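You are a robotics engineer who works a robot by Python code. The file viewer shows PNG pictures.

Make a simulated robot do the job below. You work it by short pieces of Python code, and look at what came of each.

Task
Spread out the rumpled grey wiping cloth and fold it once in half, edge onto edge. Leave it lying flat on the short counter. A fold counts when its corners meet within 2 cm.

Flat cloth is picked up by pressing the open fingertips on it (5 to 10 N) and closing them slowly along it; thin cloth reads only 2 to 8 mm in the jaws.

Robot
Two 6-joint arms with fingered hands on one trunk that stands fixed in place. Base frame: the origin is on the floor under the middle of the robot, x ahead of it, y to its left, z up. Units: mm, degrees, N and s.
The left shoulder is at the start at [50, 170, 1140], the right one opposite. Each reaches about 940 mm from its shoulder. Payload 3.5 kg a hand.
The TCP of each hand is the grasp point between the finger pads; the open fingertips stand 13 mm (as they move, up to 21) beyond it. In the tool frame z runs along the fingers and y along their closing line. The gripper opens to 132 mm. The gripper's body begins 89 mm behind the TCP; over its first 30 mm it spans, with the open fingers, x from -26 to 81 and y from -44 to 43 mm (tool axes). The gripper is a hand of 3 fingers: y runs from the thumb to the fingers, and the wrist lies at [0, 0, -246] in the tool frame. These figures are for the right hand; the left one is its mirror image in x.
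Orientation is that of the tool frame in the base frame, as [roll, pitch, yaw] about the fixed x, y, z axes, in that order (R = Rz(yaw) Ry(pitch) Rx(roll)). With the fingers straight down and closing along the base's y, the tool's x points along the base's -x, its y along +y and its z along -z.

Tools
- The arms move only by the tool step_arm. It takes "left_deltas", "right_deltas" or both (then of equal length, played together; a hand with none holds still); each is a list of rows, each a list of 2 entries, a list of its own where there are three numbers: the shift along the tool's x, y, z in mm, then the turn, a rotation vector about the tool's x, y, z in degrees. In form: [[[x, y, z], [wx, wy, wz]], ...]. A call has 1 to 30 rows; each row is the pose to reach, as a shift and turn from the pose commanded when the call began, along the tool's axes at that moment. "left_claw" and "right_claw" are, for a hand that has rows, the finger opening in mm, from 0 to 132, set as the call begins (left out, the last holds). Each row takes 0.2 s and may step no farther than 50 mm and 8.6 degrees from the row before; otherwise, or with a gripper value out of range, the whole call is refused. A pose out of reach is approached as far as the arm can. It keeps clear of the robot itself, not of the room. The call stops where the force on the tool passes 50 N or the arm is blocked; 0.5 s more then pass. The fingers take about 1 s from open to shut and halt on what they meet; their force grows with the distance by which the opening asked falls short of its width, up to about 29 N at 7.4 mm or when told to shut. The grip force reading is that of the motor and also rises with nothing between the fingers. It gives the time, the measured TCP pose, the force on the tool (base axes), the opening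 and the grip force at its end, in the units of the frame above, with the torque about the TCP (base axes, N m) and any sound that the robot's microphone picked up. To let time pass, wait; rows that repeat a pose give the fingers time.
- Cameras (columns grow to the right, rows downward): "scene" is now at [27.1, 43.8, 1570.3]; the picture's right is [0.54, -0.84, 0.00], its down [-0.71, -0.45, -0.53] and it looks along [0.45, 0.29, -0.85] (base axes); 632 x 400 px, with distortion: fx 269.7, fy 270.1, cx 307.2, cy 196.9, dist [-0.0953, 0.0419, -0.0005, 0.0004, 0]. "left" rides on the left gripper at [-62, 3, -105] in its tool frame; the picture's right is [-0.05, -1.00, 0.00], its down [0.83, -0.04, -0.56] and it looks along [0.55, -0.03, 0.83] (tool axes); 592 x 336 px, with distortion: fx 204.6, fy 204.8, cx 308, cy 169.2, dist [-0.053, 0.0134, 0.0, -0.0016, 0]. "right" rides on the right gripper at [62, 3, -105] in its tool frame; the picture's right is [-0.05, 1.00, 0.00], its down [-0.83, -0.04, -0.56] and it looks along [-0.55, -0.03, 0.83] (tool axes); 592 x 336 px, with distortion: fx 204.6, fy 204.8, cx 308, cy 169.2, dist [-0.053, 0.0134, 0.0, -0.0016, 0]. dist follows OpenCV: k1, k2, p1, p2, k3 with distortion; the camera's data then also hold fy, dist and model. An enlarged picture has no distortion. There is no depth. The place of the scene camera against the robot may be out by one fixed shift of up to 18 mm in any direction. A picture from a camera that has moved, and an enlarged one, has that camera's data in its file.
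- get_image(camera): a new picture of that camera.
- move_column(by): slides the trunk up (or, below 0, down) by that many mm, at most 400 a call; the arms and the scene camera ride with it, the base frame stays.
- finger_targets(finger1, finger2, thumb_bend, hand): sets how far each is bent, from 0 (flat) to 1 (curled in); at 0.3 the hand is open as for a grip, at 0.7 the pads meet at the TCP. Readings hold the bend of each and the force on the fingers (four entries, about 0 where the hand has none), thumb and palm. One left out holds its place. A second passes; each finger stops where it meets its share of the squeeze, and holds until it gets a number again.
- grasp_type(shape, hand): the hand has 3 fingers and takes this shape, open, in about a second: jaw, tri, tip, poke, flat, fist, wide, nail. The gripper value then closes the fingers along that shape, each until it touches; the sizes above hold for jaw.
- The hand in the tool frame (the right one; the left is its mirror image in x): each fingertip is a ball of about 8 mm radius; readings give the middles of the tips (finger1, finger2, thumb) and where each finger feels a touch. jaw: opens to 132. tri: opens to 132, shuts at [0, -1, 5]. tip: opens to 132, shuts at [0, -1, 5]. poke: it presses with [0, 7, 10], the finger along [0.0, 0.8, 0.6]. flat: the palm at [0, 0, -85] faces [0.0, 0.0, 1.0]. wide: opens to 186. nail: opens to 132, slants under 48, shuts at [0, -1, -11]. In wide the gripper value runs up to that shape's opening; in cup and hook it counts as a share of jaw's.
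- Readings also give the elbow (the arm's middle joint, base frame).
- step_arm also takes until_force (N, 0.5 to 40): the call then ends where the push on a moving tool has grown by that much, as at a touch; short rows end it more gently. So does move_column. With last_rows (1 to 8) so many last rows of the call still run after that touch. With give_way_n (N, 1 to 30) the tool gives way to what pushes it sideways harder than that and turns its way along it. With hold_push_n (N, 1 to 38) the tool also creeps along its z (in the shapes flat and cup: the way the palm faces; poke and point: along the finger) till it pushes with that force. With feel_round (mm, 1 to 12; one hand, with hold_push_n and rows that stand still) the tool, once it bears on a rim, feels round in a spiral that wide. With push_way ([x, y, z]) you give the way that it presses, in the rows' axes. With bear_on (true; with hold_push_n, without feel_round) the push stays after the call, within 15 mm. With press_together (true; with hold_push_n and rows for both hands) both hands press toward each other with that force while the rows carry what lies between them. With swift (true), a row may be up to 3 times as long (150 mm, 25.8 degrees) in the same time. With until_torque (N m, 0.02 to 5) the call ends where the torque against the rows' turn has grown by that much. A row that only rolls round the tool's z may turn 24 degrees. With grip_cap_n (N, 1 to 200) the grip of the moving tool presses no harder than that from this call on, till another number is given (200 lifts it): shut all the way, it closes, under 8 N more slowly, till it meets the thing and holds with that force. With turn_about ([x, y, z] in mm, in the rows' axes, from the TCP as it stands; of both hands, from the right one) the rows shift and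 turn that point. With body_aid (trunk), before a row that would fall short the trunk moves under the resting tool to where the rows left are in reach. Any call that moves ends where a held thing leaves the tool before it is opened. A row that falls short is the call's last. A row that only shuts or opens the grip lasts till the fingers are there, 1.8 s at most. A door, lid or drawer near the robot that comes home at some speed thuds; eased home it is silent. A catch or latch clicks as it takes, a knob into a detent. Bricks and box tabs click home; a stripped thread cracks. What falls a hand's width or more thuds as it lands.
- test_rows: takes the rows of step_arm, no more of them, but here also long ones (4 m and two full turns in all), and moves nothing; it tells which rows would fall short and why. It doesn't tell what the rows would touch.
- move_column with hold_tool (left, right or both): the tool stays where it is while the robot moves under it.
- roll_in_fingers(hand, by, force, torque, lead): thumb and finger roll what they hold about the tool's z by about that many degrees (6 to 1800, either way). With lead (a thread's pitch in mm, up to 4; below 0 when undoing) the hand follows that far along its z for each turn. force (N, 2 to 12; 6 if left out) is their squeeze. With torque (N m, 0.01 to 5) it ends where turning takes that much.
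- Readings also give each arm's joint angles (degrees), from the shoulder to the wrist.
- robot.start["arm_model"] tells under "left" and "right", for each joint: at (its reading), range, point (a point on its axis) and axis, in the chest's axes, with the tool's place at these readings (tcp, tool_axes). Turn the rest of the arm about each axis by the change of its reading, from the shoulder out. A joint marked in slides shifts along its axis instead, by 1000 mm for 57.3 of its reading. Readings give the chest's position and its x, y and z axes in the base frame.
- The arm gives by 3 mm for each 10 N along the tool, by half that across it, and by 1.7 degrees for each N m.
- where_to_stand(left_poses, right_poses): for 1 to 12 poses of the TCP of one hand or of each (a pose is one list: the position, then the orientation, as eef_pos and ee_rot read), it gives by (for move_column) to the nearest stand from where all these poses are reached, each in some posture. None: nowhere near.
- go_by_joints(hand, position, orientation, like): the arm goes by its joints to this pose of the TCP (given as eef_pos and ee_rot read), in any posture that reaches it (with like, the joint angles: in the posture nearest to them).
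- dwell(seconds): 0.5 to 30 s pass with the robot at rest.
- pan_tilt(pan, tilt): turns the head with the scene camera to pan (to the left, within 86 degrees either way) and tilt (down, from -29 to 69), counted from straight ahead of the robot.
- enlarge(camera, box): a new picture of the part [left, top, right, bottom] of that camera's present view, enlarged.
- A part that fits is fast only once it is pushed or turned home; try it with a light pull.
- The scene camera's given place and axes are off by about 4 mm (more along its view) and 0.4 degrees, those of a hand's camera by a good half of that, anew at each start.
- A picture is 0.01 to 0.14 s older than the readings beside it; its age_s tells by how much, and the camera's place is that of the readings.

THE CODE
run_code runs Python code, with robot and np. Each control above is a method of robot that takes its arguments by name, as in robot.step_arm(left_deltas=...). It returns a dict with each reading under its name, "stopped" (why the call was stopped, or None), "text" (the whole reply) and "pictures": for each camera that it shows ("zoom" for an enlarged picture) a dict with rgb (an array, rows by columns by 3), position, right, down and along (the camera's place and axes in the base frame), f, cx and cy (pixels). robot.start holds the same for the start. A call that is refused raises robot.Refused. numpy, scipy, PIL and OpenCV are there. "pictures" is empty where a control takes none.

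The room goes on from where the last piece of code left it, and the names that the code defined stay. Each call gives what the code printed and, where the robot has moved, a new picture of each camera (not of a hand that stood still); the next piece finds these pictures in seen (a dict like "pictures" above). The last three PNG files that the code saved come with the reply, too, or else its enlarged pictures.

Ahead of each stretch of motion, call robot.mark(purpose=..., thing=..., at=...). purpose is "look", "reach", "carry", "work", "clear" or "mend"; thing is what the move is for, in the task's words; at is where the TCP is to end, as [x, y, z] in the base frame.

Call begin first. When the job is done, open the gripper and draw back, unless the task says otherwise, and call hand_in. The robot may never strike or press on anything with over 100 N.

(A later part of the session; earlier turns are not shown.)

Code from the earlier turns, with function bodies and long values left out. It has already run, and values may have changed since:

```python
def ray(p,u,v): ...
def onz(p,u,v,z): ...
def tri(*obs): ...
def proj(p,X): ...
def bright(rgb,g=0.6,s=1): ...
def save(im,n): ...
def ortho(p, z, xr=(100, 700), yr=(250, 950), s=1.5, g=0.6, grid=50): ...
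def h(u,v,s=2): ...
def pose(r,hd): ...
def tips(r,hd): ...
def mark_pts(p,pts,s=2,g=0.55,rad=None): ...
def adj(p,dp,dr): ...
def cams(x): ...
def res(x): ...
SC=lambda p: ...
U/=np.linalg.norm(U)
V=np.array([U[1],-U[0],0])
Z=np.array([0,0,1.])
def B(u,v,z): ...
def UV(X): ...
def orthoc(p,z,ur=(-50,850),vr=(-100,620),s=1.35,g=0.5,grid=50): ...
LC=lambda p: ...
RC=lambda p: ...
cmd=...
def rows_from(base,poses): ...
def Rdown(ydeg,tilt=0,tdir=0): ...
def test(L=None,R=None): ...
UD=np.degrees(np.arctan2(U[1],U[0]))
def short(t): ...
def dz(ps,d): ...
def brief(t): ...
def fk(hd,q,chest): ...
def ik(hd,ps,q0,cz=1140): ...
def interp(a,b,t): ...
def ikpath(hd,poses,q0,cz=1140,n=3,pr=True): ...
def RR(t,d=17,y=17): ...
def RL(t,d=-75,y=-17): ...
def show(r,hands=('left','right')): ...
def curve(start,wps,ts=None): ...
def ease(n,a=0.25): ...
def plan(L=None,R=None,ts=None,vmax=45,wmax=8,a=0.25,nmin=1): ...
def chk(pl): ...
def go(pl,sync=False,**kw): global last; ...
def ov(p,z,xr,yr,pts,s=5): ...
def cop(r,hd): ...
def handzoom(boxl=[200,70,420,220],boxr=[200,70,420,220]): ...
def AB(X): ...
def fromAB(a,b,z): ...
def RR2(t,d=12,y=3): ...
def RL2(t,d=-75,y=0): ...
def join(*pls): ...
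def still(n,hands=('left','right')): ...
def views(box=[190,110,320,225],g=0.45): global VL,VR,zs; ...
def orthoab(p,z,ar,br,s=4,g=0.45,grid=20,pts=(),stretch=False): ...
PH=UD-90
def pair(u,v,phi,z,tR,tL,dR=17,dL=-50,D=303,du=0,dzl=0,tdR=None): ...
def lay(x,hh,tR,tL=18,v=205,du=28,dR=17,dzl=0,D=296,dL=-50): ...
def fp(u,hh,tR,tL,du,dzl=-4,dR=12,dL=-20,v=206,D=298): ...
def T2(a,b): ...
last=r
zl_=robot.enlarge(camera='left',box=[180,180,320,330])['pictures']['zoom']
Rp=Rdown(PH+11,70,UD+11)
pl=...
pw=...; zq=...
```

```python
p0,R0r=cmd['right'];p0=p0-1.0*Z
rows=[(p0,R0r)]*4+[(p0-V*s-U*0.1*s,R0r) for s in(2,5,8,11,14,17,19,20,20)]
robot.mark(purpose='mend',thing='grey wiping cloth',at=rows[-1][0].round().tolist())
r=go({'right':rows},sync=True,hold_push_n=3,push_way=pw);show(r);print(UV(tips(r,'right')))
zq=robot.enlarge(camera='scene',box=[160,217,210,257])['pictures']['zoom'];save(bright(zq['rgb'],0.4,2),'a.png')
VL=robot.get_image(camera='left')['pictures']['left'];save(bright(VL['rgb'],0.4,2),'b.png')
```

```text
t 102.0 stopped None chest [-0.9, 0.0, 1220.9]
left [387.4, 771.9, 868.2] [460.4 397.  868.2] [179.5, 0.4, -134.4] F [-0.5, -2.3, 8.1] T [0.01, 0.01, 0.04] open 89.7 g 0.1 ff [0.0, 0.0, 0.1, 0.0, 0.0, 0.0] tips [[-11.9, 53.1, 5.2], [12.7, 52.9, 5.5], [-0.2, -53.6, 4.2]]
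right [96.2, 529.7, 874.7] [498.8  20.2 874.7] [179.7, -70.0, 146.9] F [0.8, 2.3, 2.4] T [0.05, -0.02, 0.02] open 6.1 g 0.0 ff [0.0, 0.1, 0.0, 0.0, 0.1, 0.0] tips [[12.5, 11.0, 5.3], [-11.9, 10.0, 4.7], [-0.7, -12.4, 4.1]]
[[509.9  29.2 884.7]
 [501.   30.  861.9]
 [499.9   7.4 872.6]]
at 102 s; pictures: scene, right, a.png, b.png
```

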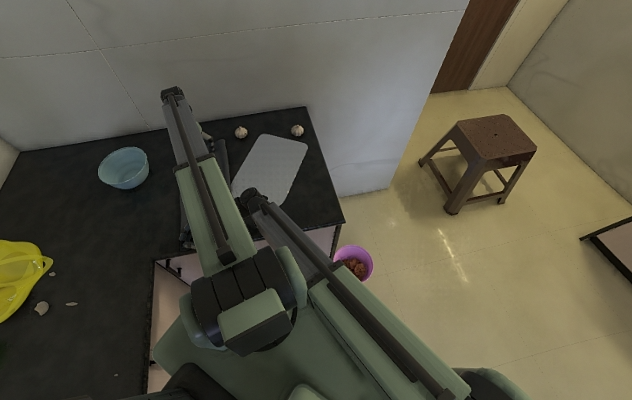

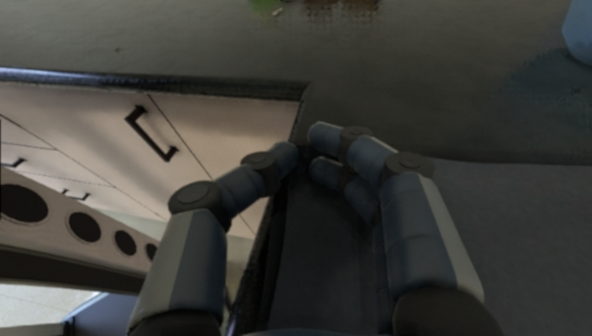

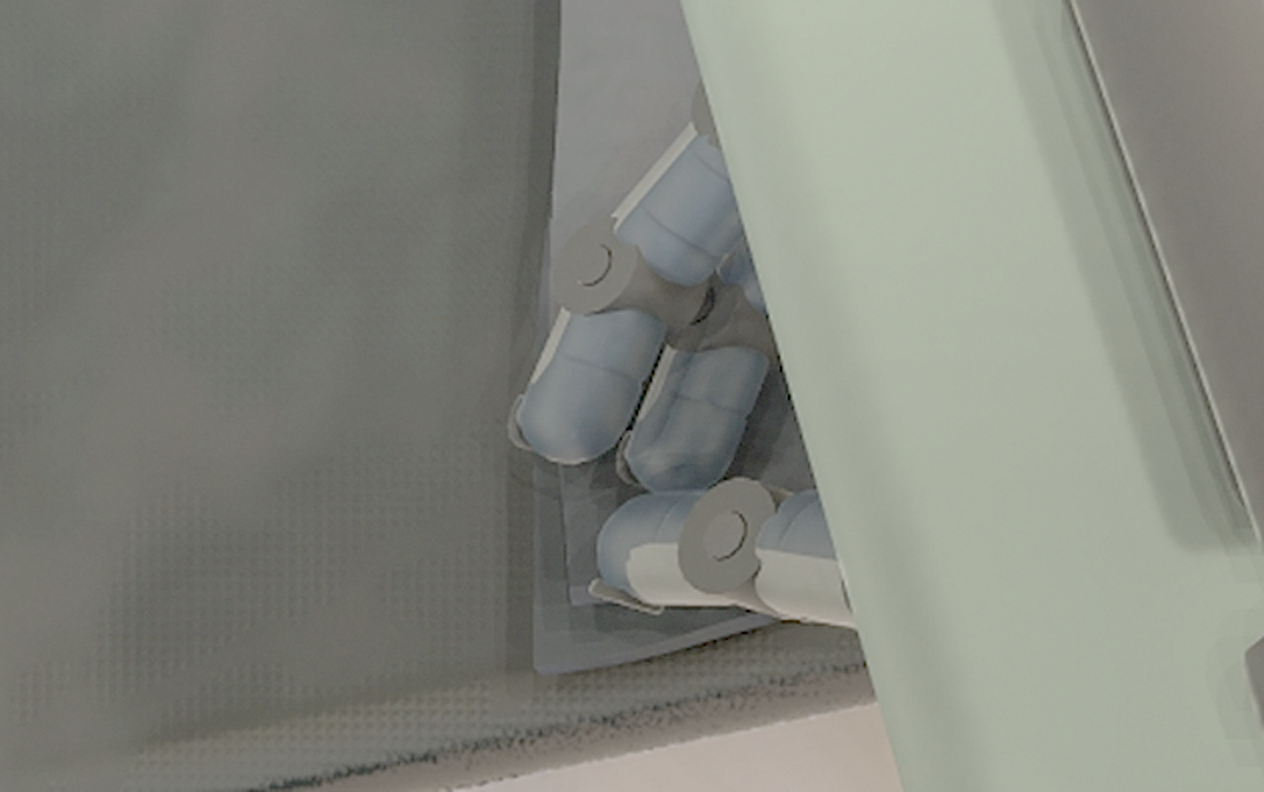

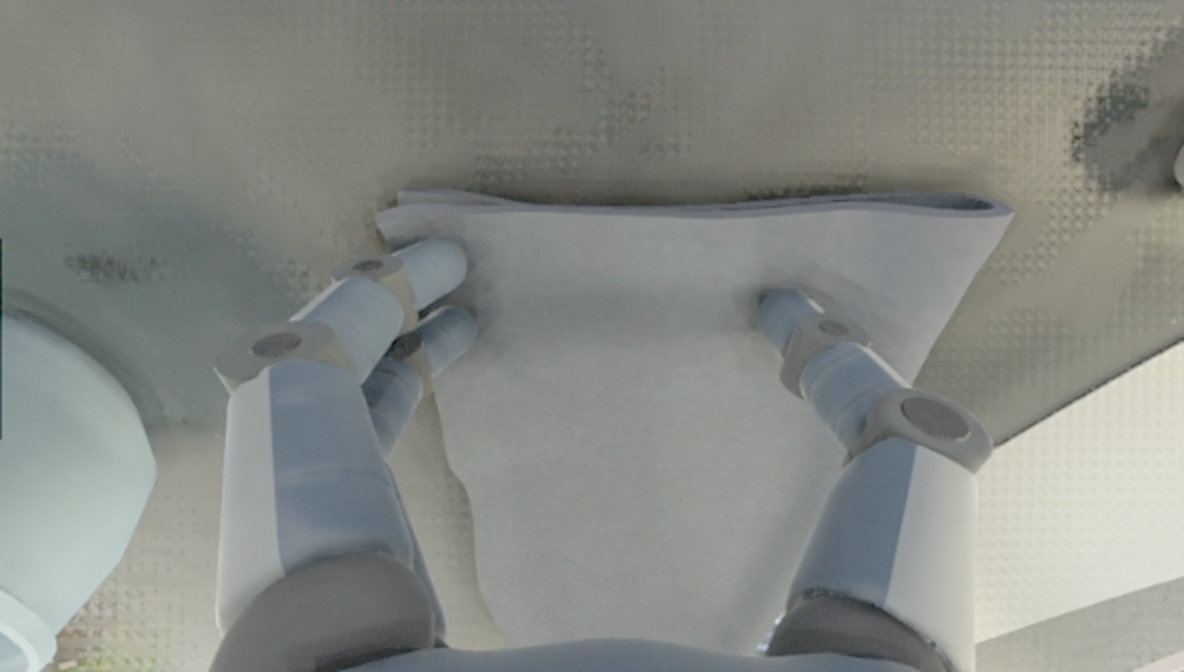

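```python
cmd['right']=pose(last,'right');p0,R0r=cmd['right']
pl=plan(R=[(p0+22*Z-3*U,R0r),(p0+55*Z-45*U+8*V,Rdown(PH+11,66,UD+11))],vmax=20,a=0.3);print(chk(pl))
robot.mark(purpose='clear',thing='grey wiping cloth',at=pl['right'][-1][0].round().tolist())
r=go(pl);show(r)
zq=robot.enlarge(camera='scene',box=[160,217,210,257])['pictures']['zoom'];save(bright(zq['rgb'],0.4,2),'a.png')
zr_=robot.enlarge(camera='right',box=[230,100,390,200])['pictures']['zoom'];save(bright(zr_['rgb'],0.35,2),'b.png')
```

```text
OK
t 105.0 stopped None chest [-0.9, 0.1, 1221.0]
left [388.2, 771.9, 868.8] [459.8 397.6 868.8] [179.5, 0.5, -134.4] F [-0.8, 0.0, 8.9] T [0.03, 0.04, 0.03] open 87.2 g 2.3 ff [0.0, 0.0, 0.1, 0.1, 0.0, 0.0] tips [[-12.3, 51.0, 5.3], [11.8, 50.8, 4.9], [-0.1, -48.3, 4.7]]
right [133.4, 505.7, 929.1] [455.4  29.1 929.1] [180.0, -66.2, 146.6] F [0.0, 0.0, 0.1] T [-0.01, -0.01, 0.05] open 6.1 g 0.1 ff [0.1, 0.0, 0.0, 0.0, 0.1, 0.0] tips [[12.5, 11.0, 5.3], [-12.0, 10.9, 5.3], [-0.7, -12.4, 4.1]]
at 105 s; pictures: scene, right, a.png, b.png
```

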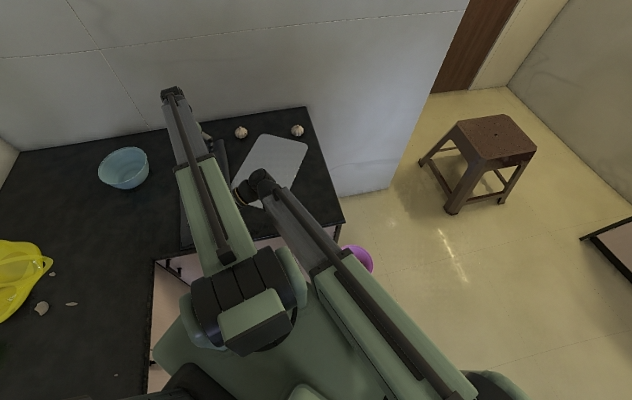

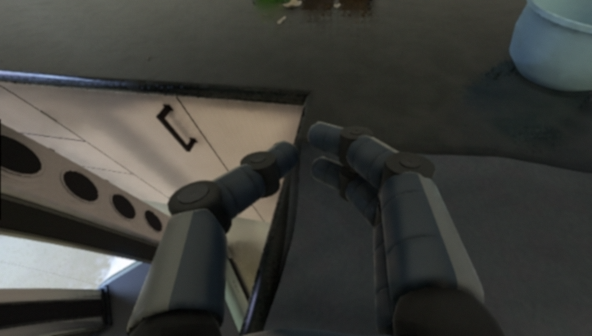

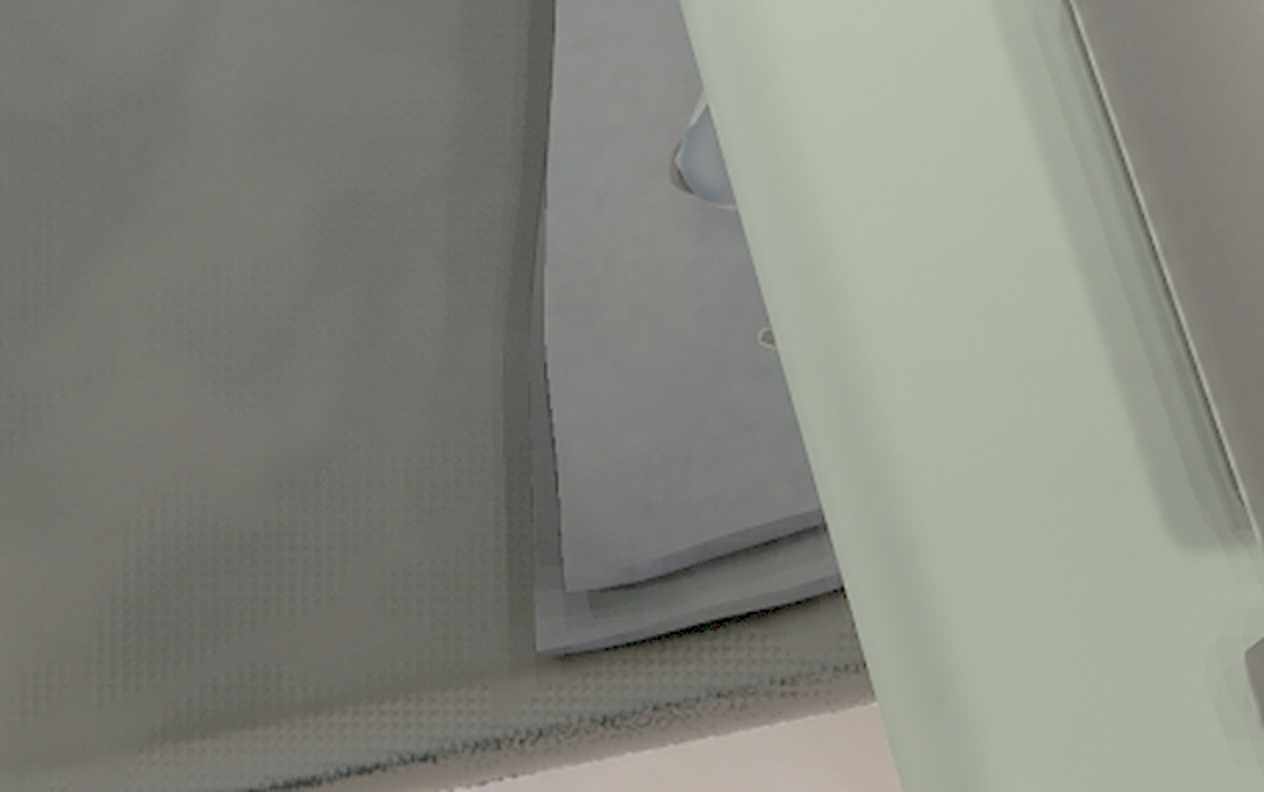

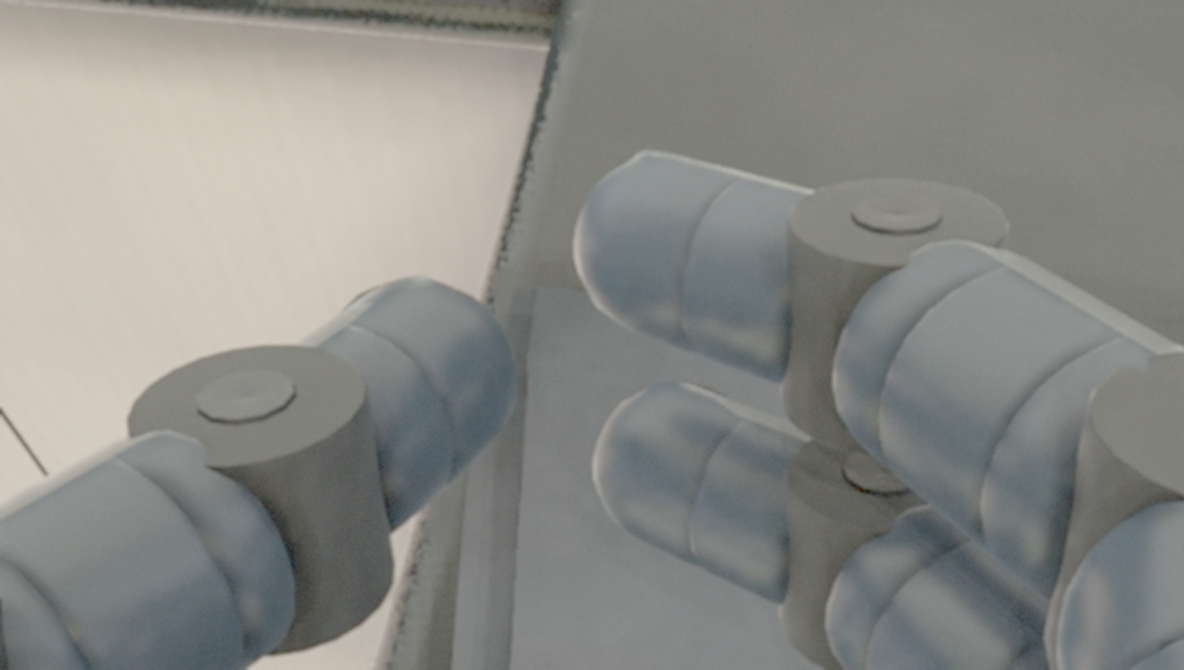

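```python
print('top front',T2((SC(zq),*h(566,577)),(zr_,*h(537,289))),'bottom',UV(onz(SC(zq),*h(536,647),852.5)))
cmd['left']=pose(last,'left');cmd['right']=pose(last,'right')
pL0,RL0=cmd['left']
pl=plan(L=[(pL0+35*Z,RL0),(B(400,385,990),RL0),(B(230,320,1080),RL0)],
        R=[(B(400,25,955),Rdown(PH+11,63,UD+11)),(B(250,5,1010),Rdown(PH+13,52,UD+10)),(B(90,-25,1060),Rdown(PH+15,40,UD+10))],ts=[0,0.25,0.58,1],vmax=42,a=0.3)
print(len(pl['left']),chk(pl))
if chk(pl)=='OK':
    robot.mark(purpose='clear',thing='grey wiping cloth',at=pl['left'][-1][0].round().tolist())
    r=go(pl,right_claw=132);show(r)
zs=robot.enlarge(camera='scene',box=[150,120,280,262])['pictures']['zoom'];save(bright(zs['rgb'],0.45,2),'c.png')
```

```text
top front (array([520.9,   9.4, 863.1]), [0.0, 0.0]) bottom [529.6   3.5 852.5]
17 OK
!! deviation left [ 1.7  1.9 -4.1] 0.3
t 109.0 stopped None chest [0.8, 0.4, 1220.2]
left [499.7, 557.5, 1075.9] [ 230.1  322.6 1075.9] [179.4, 0.3, -134.6] F [0.3, 0.4, 0.1] T [-0.01, -0.01, 0.01] open 88.1 g 0.1 ff [0.0, 0.0, 0.0, 0.1, 0.0, 0.0] tips [[-11.7, 53.4, 5.1], [11.9, 52.4, 5.1], [0.4, -52.7, 4.7]]
right [357.0, 210.7, 1061.3] [  89.2  -25.  1061.3] [176.0, -39.9, 151.6] F [0.2, -0.5, 0.1] T [0.04, 0.01, 0.01] open 131.8 g 0.0 ff [0.0, 0.1, 0.1, 0.1, 0.1, 0.1] tips [[11.7, 73.7, 4.9], [-12.2, 74.2, 5.1], [0.2, -76.4, 3.6]]
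at 109 s; pictures: scene, right, left, c.png
```

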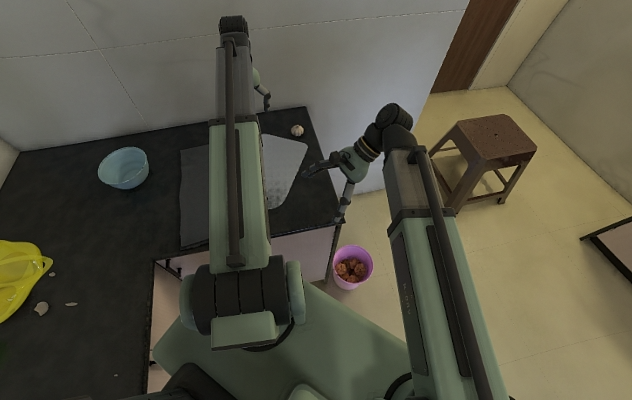

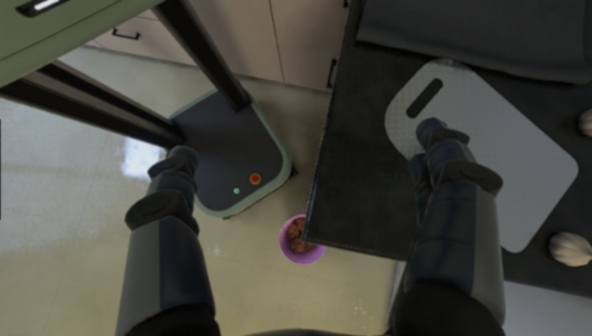

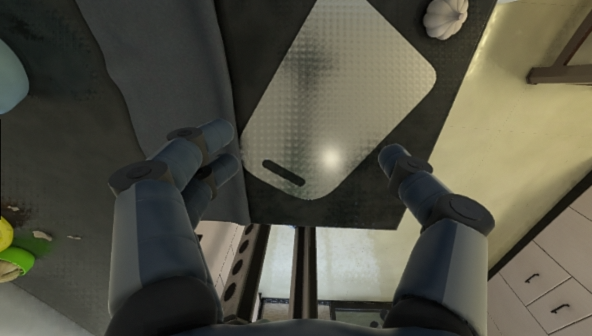

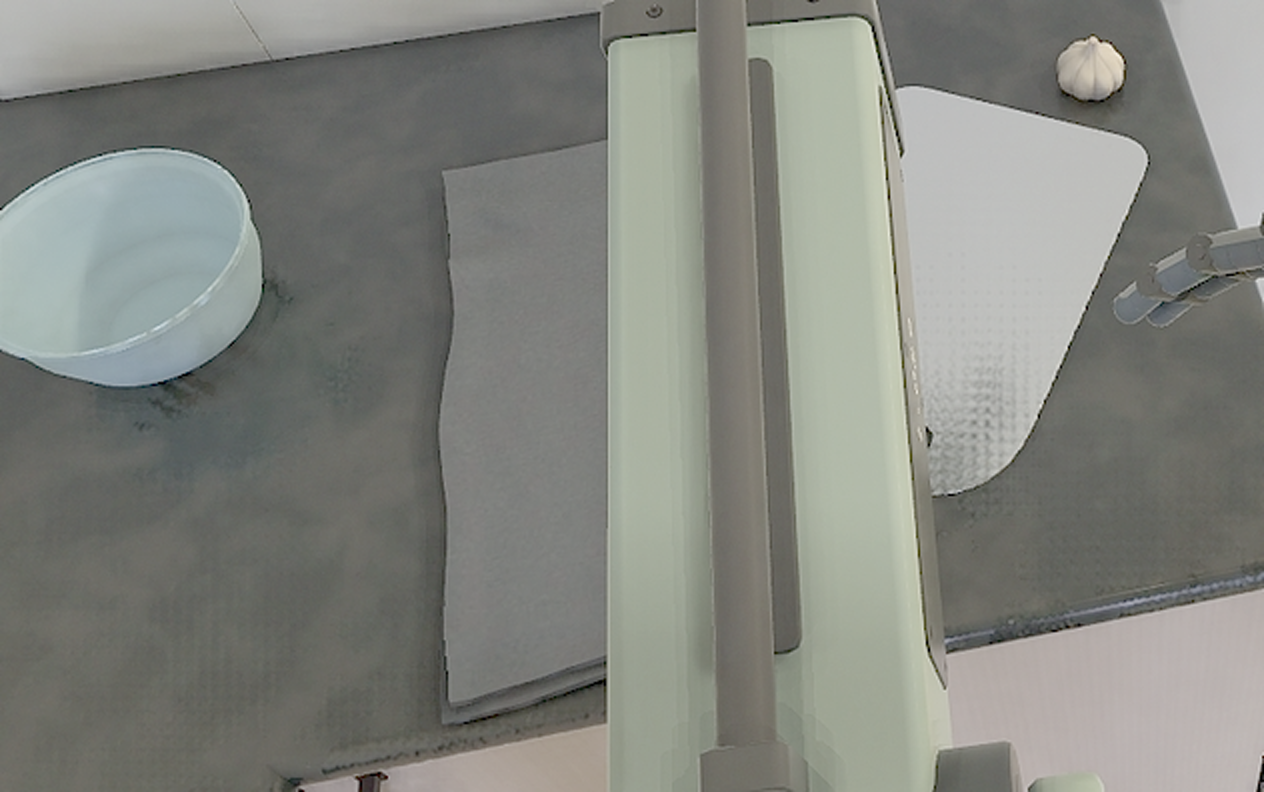

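```python
zf=robot.enlarge(camera='scene',box=[165,228,205,254])['pictures']['zoom'];zb=robot.enlarge(camera='scene',box=[165,138,205,164])['pictures']['zoom']
save(np.hstack([bright(zb['rgb'],0.4),bright(zf['rgb'],0.4)]),'a.png')
zr_=robot.enlarge(camera='right',box=[340,0,592,142])['pictures']['zoom'];save(bright(zr_['rgb'],0.35,2),'b.png')
zl_=robot.enlarge(camera='left',box=[40,0,330,230])['pictures']['zoom'];save(bright(zl_['rgb'],0.4,2),'c.png')
for z in (858,862): print(z,UV(onz(SC(zs),*h(443,171),z)),UV(onz(SC(zs),*h(450,704),z)))
print(UV(onz(SC(zs),*h(443,723),852.5)))
```

```text
858 [536.5 429.  858. ] [523.  11. 858.]
862 [534.8 424.9 862. ] [521.4   9.1 862. ]
[528.9   2.9 852.5]
at 109 s; pictures: a.png, b.png, c.png
```

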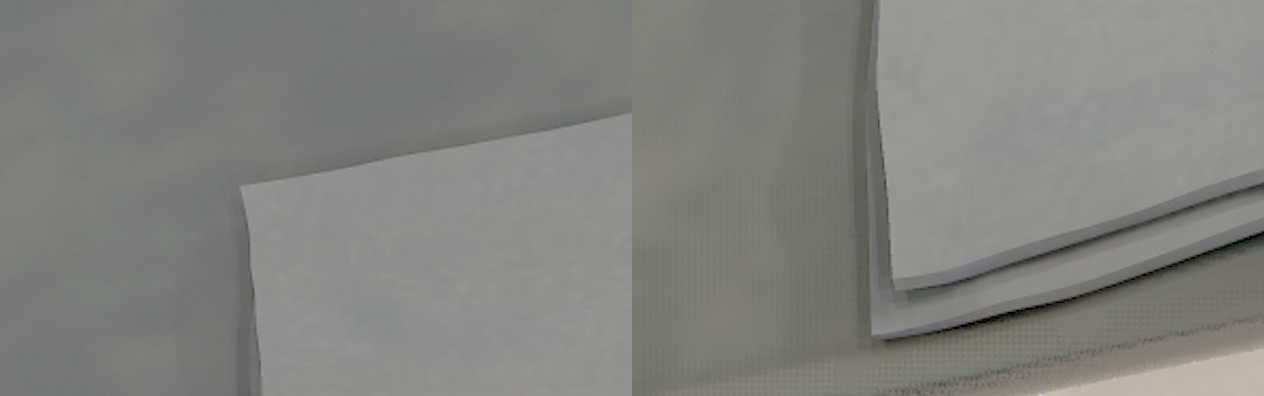

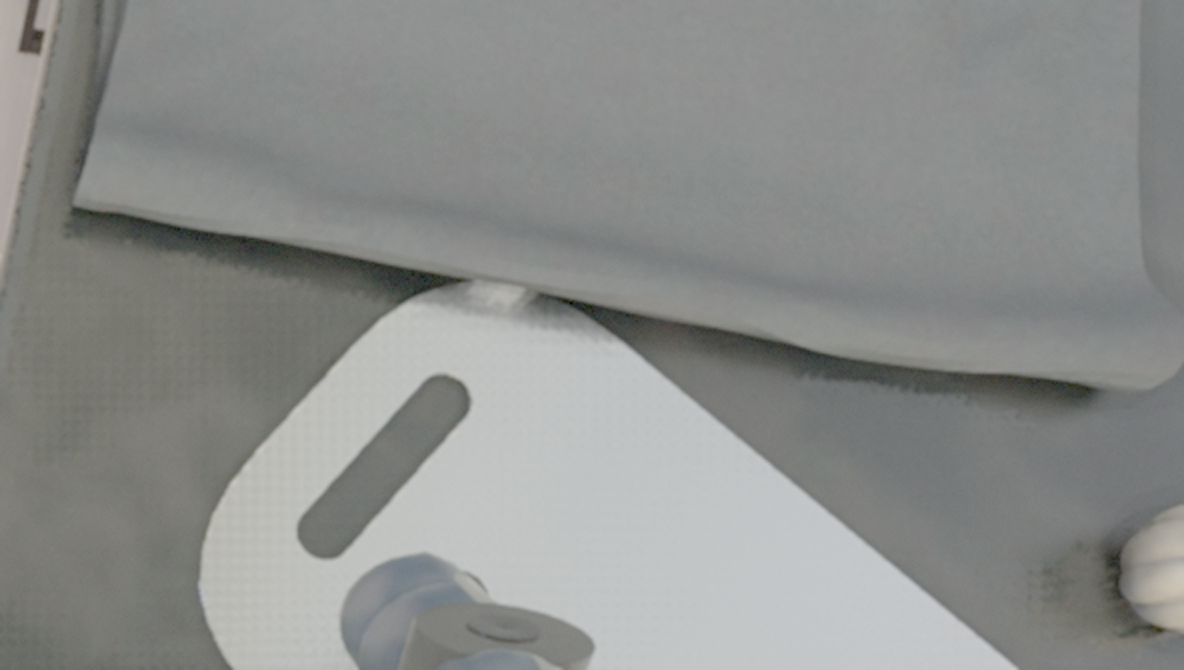

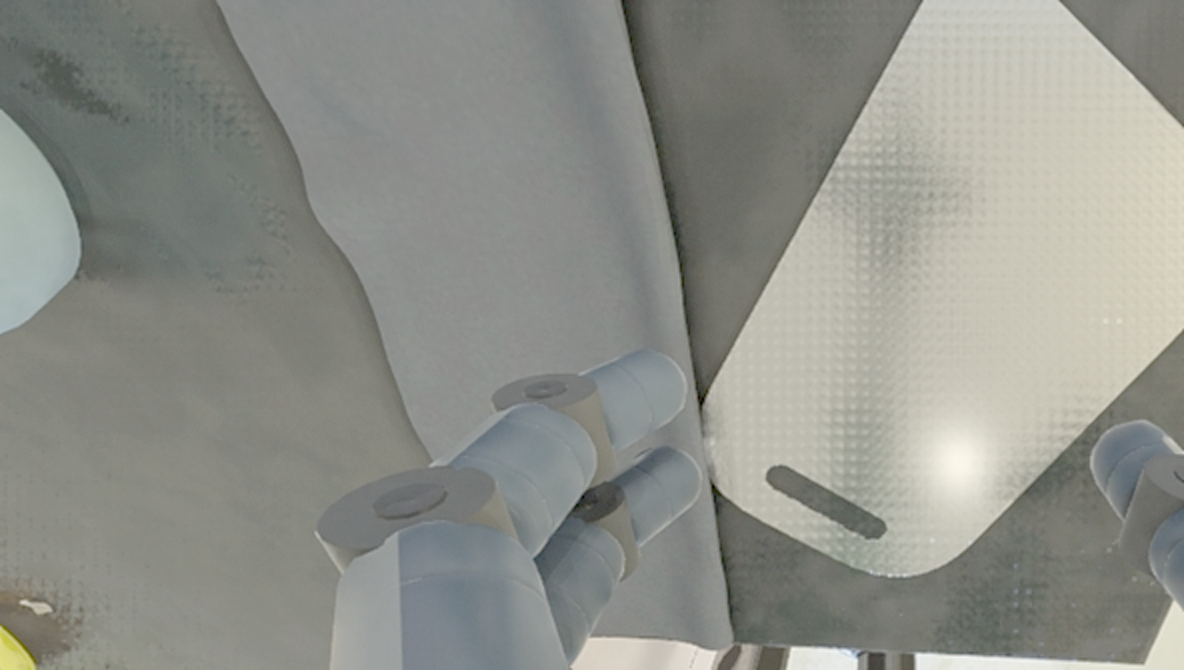

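Request:
hand_in()

```text
Handed in.
```

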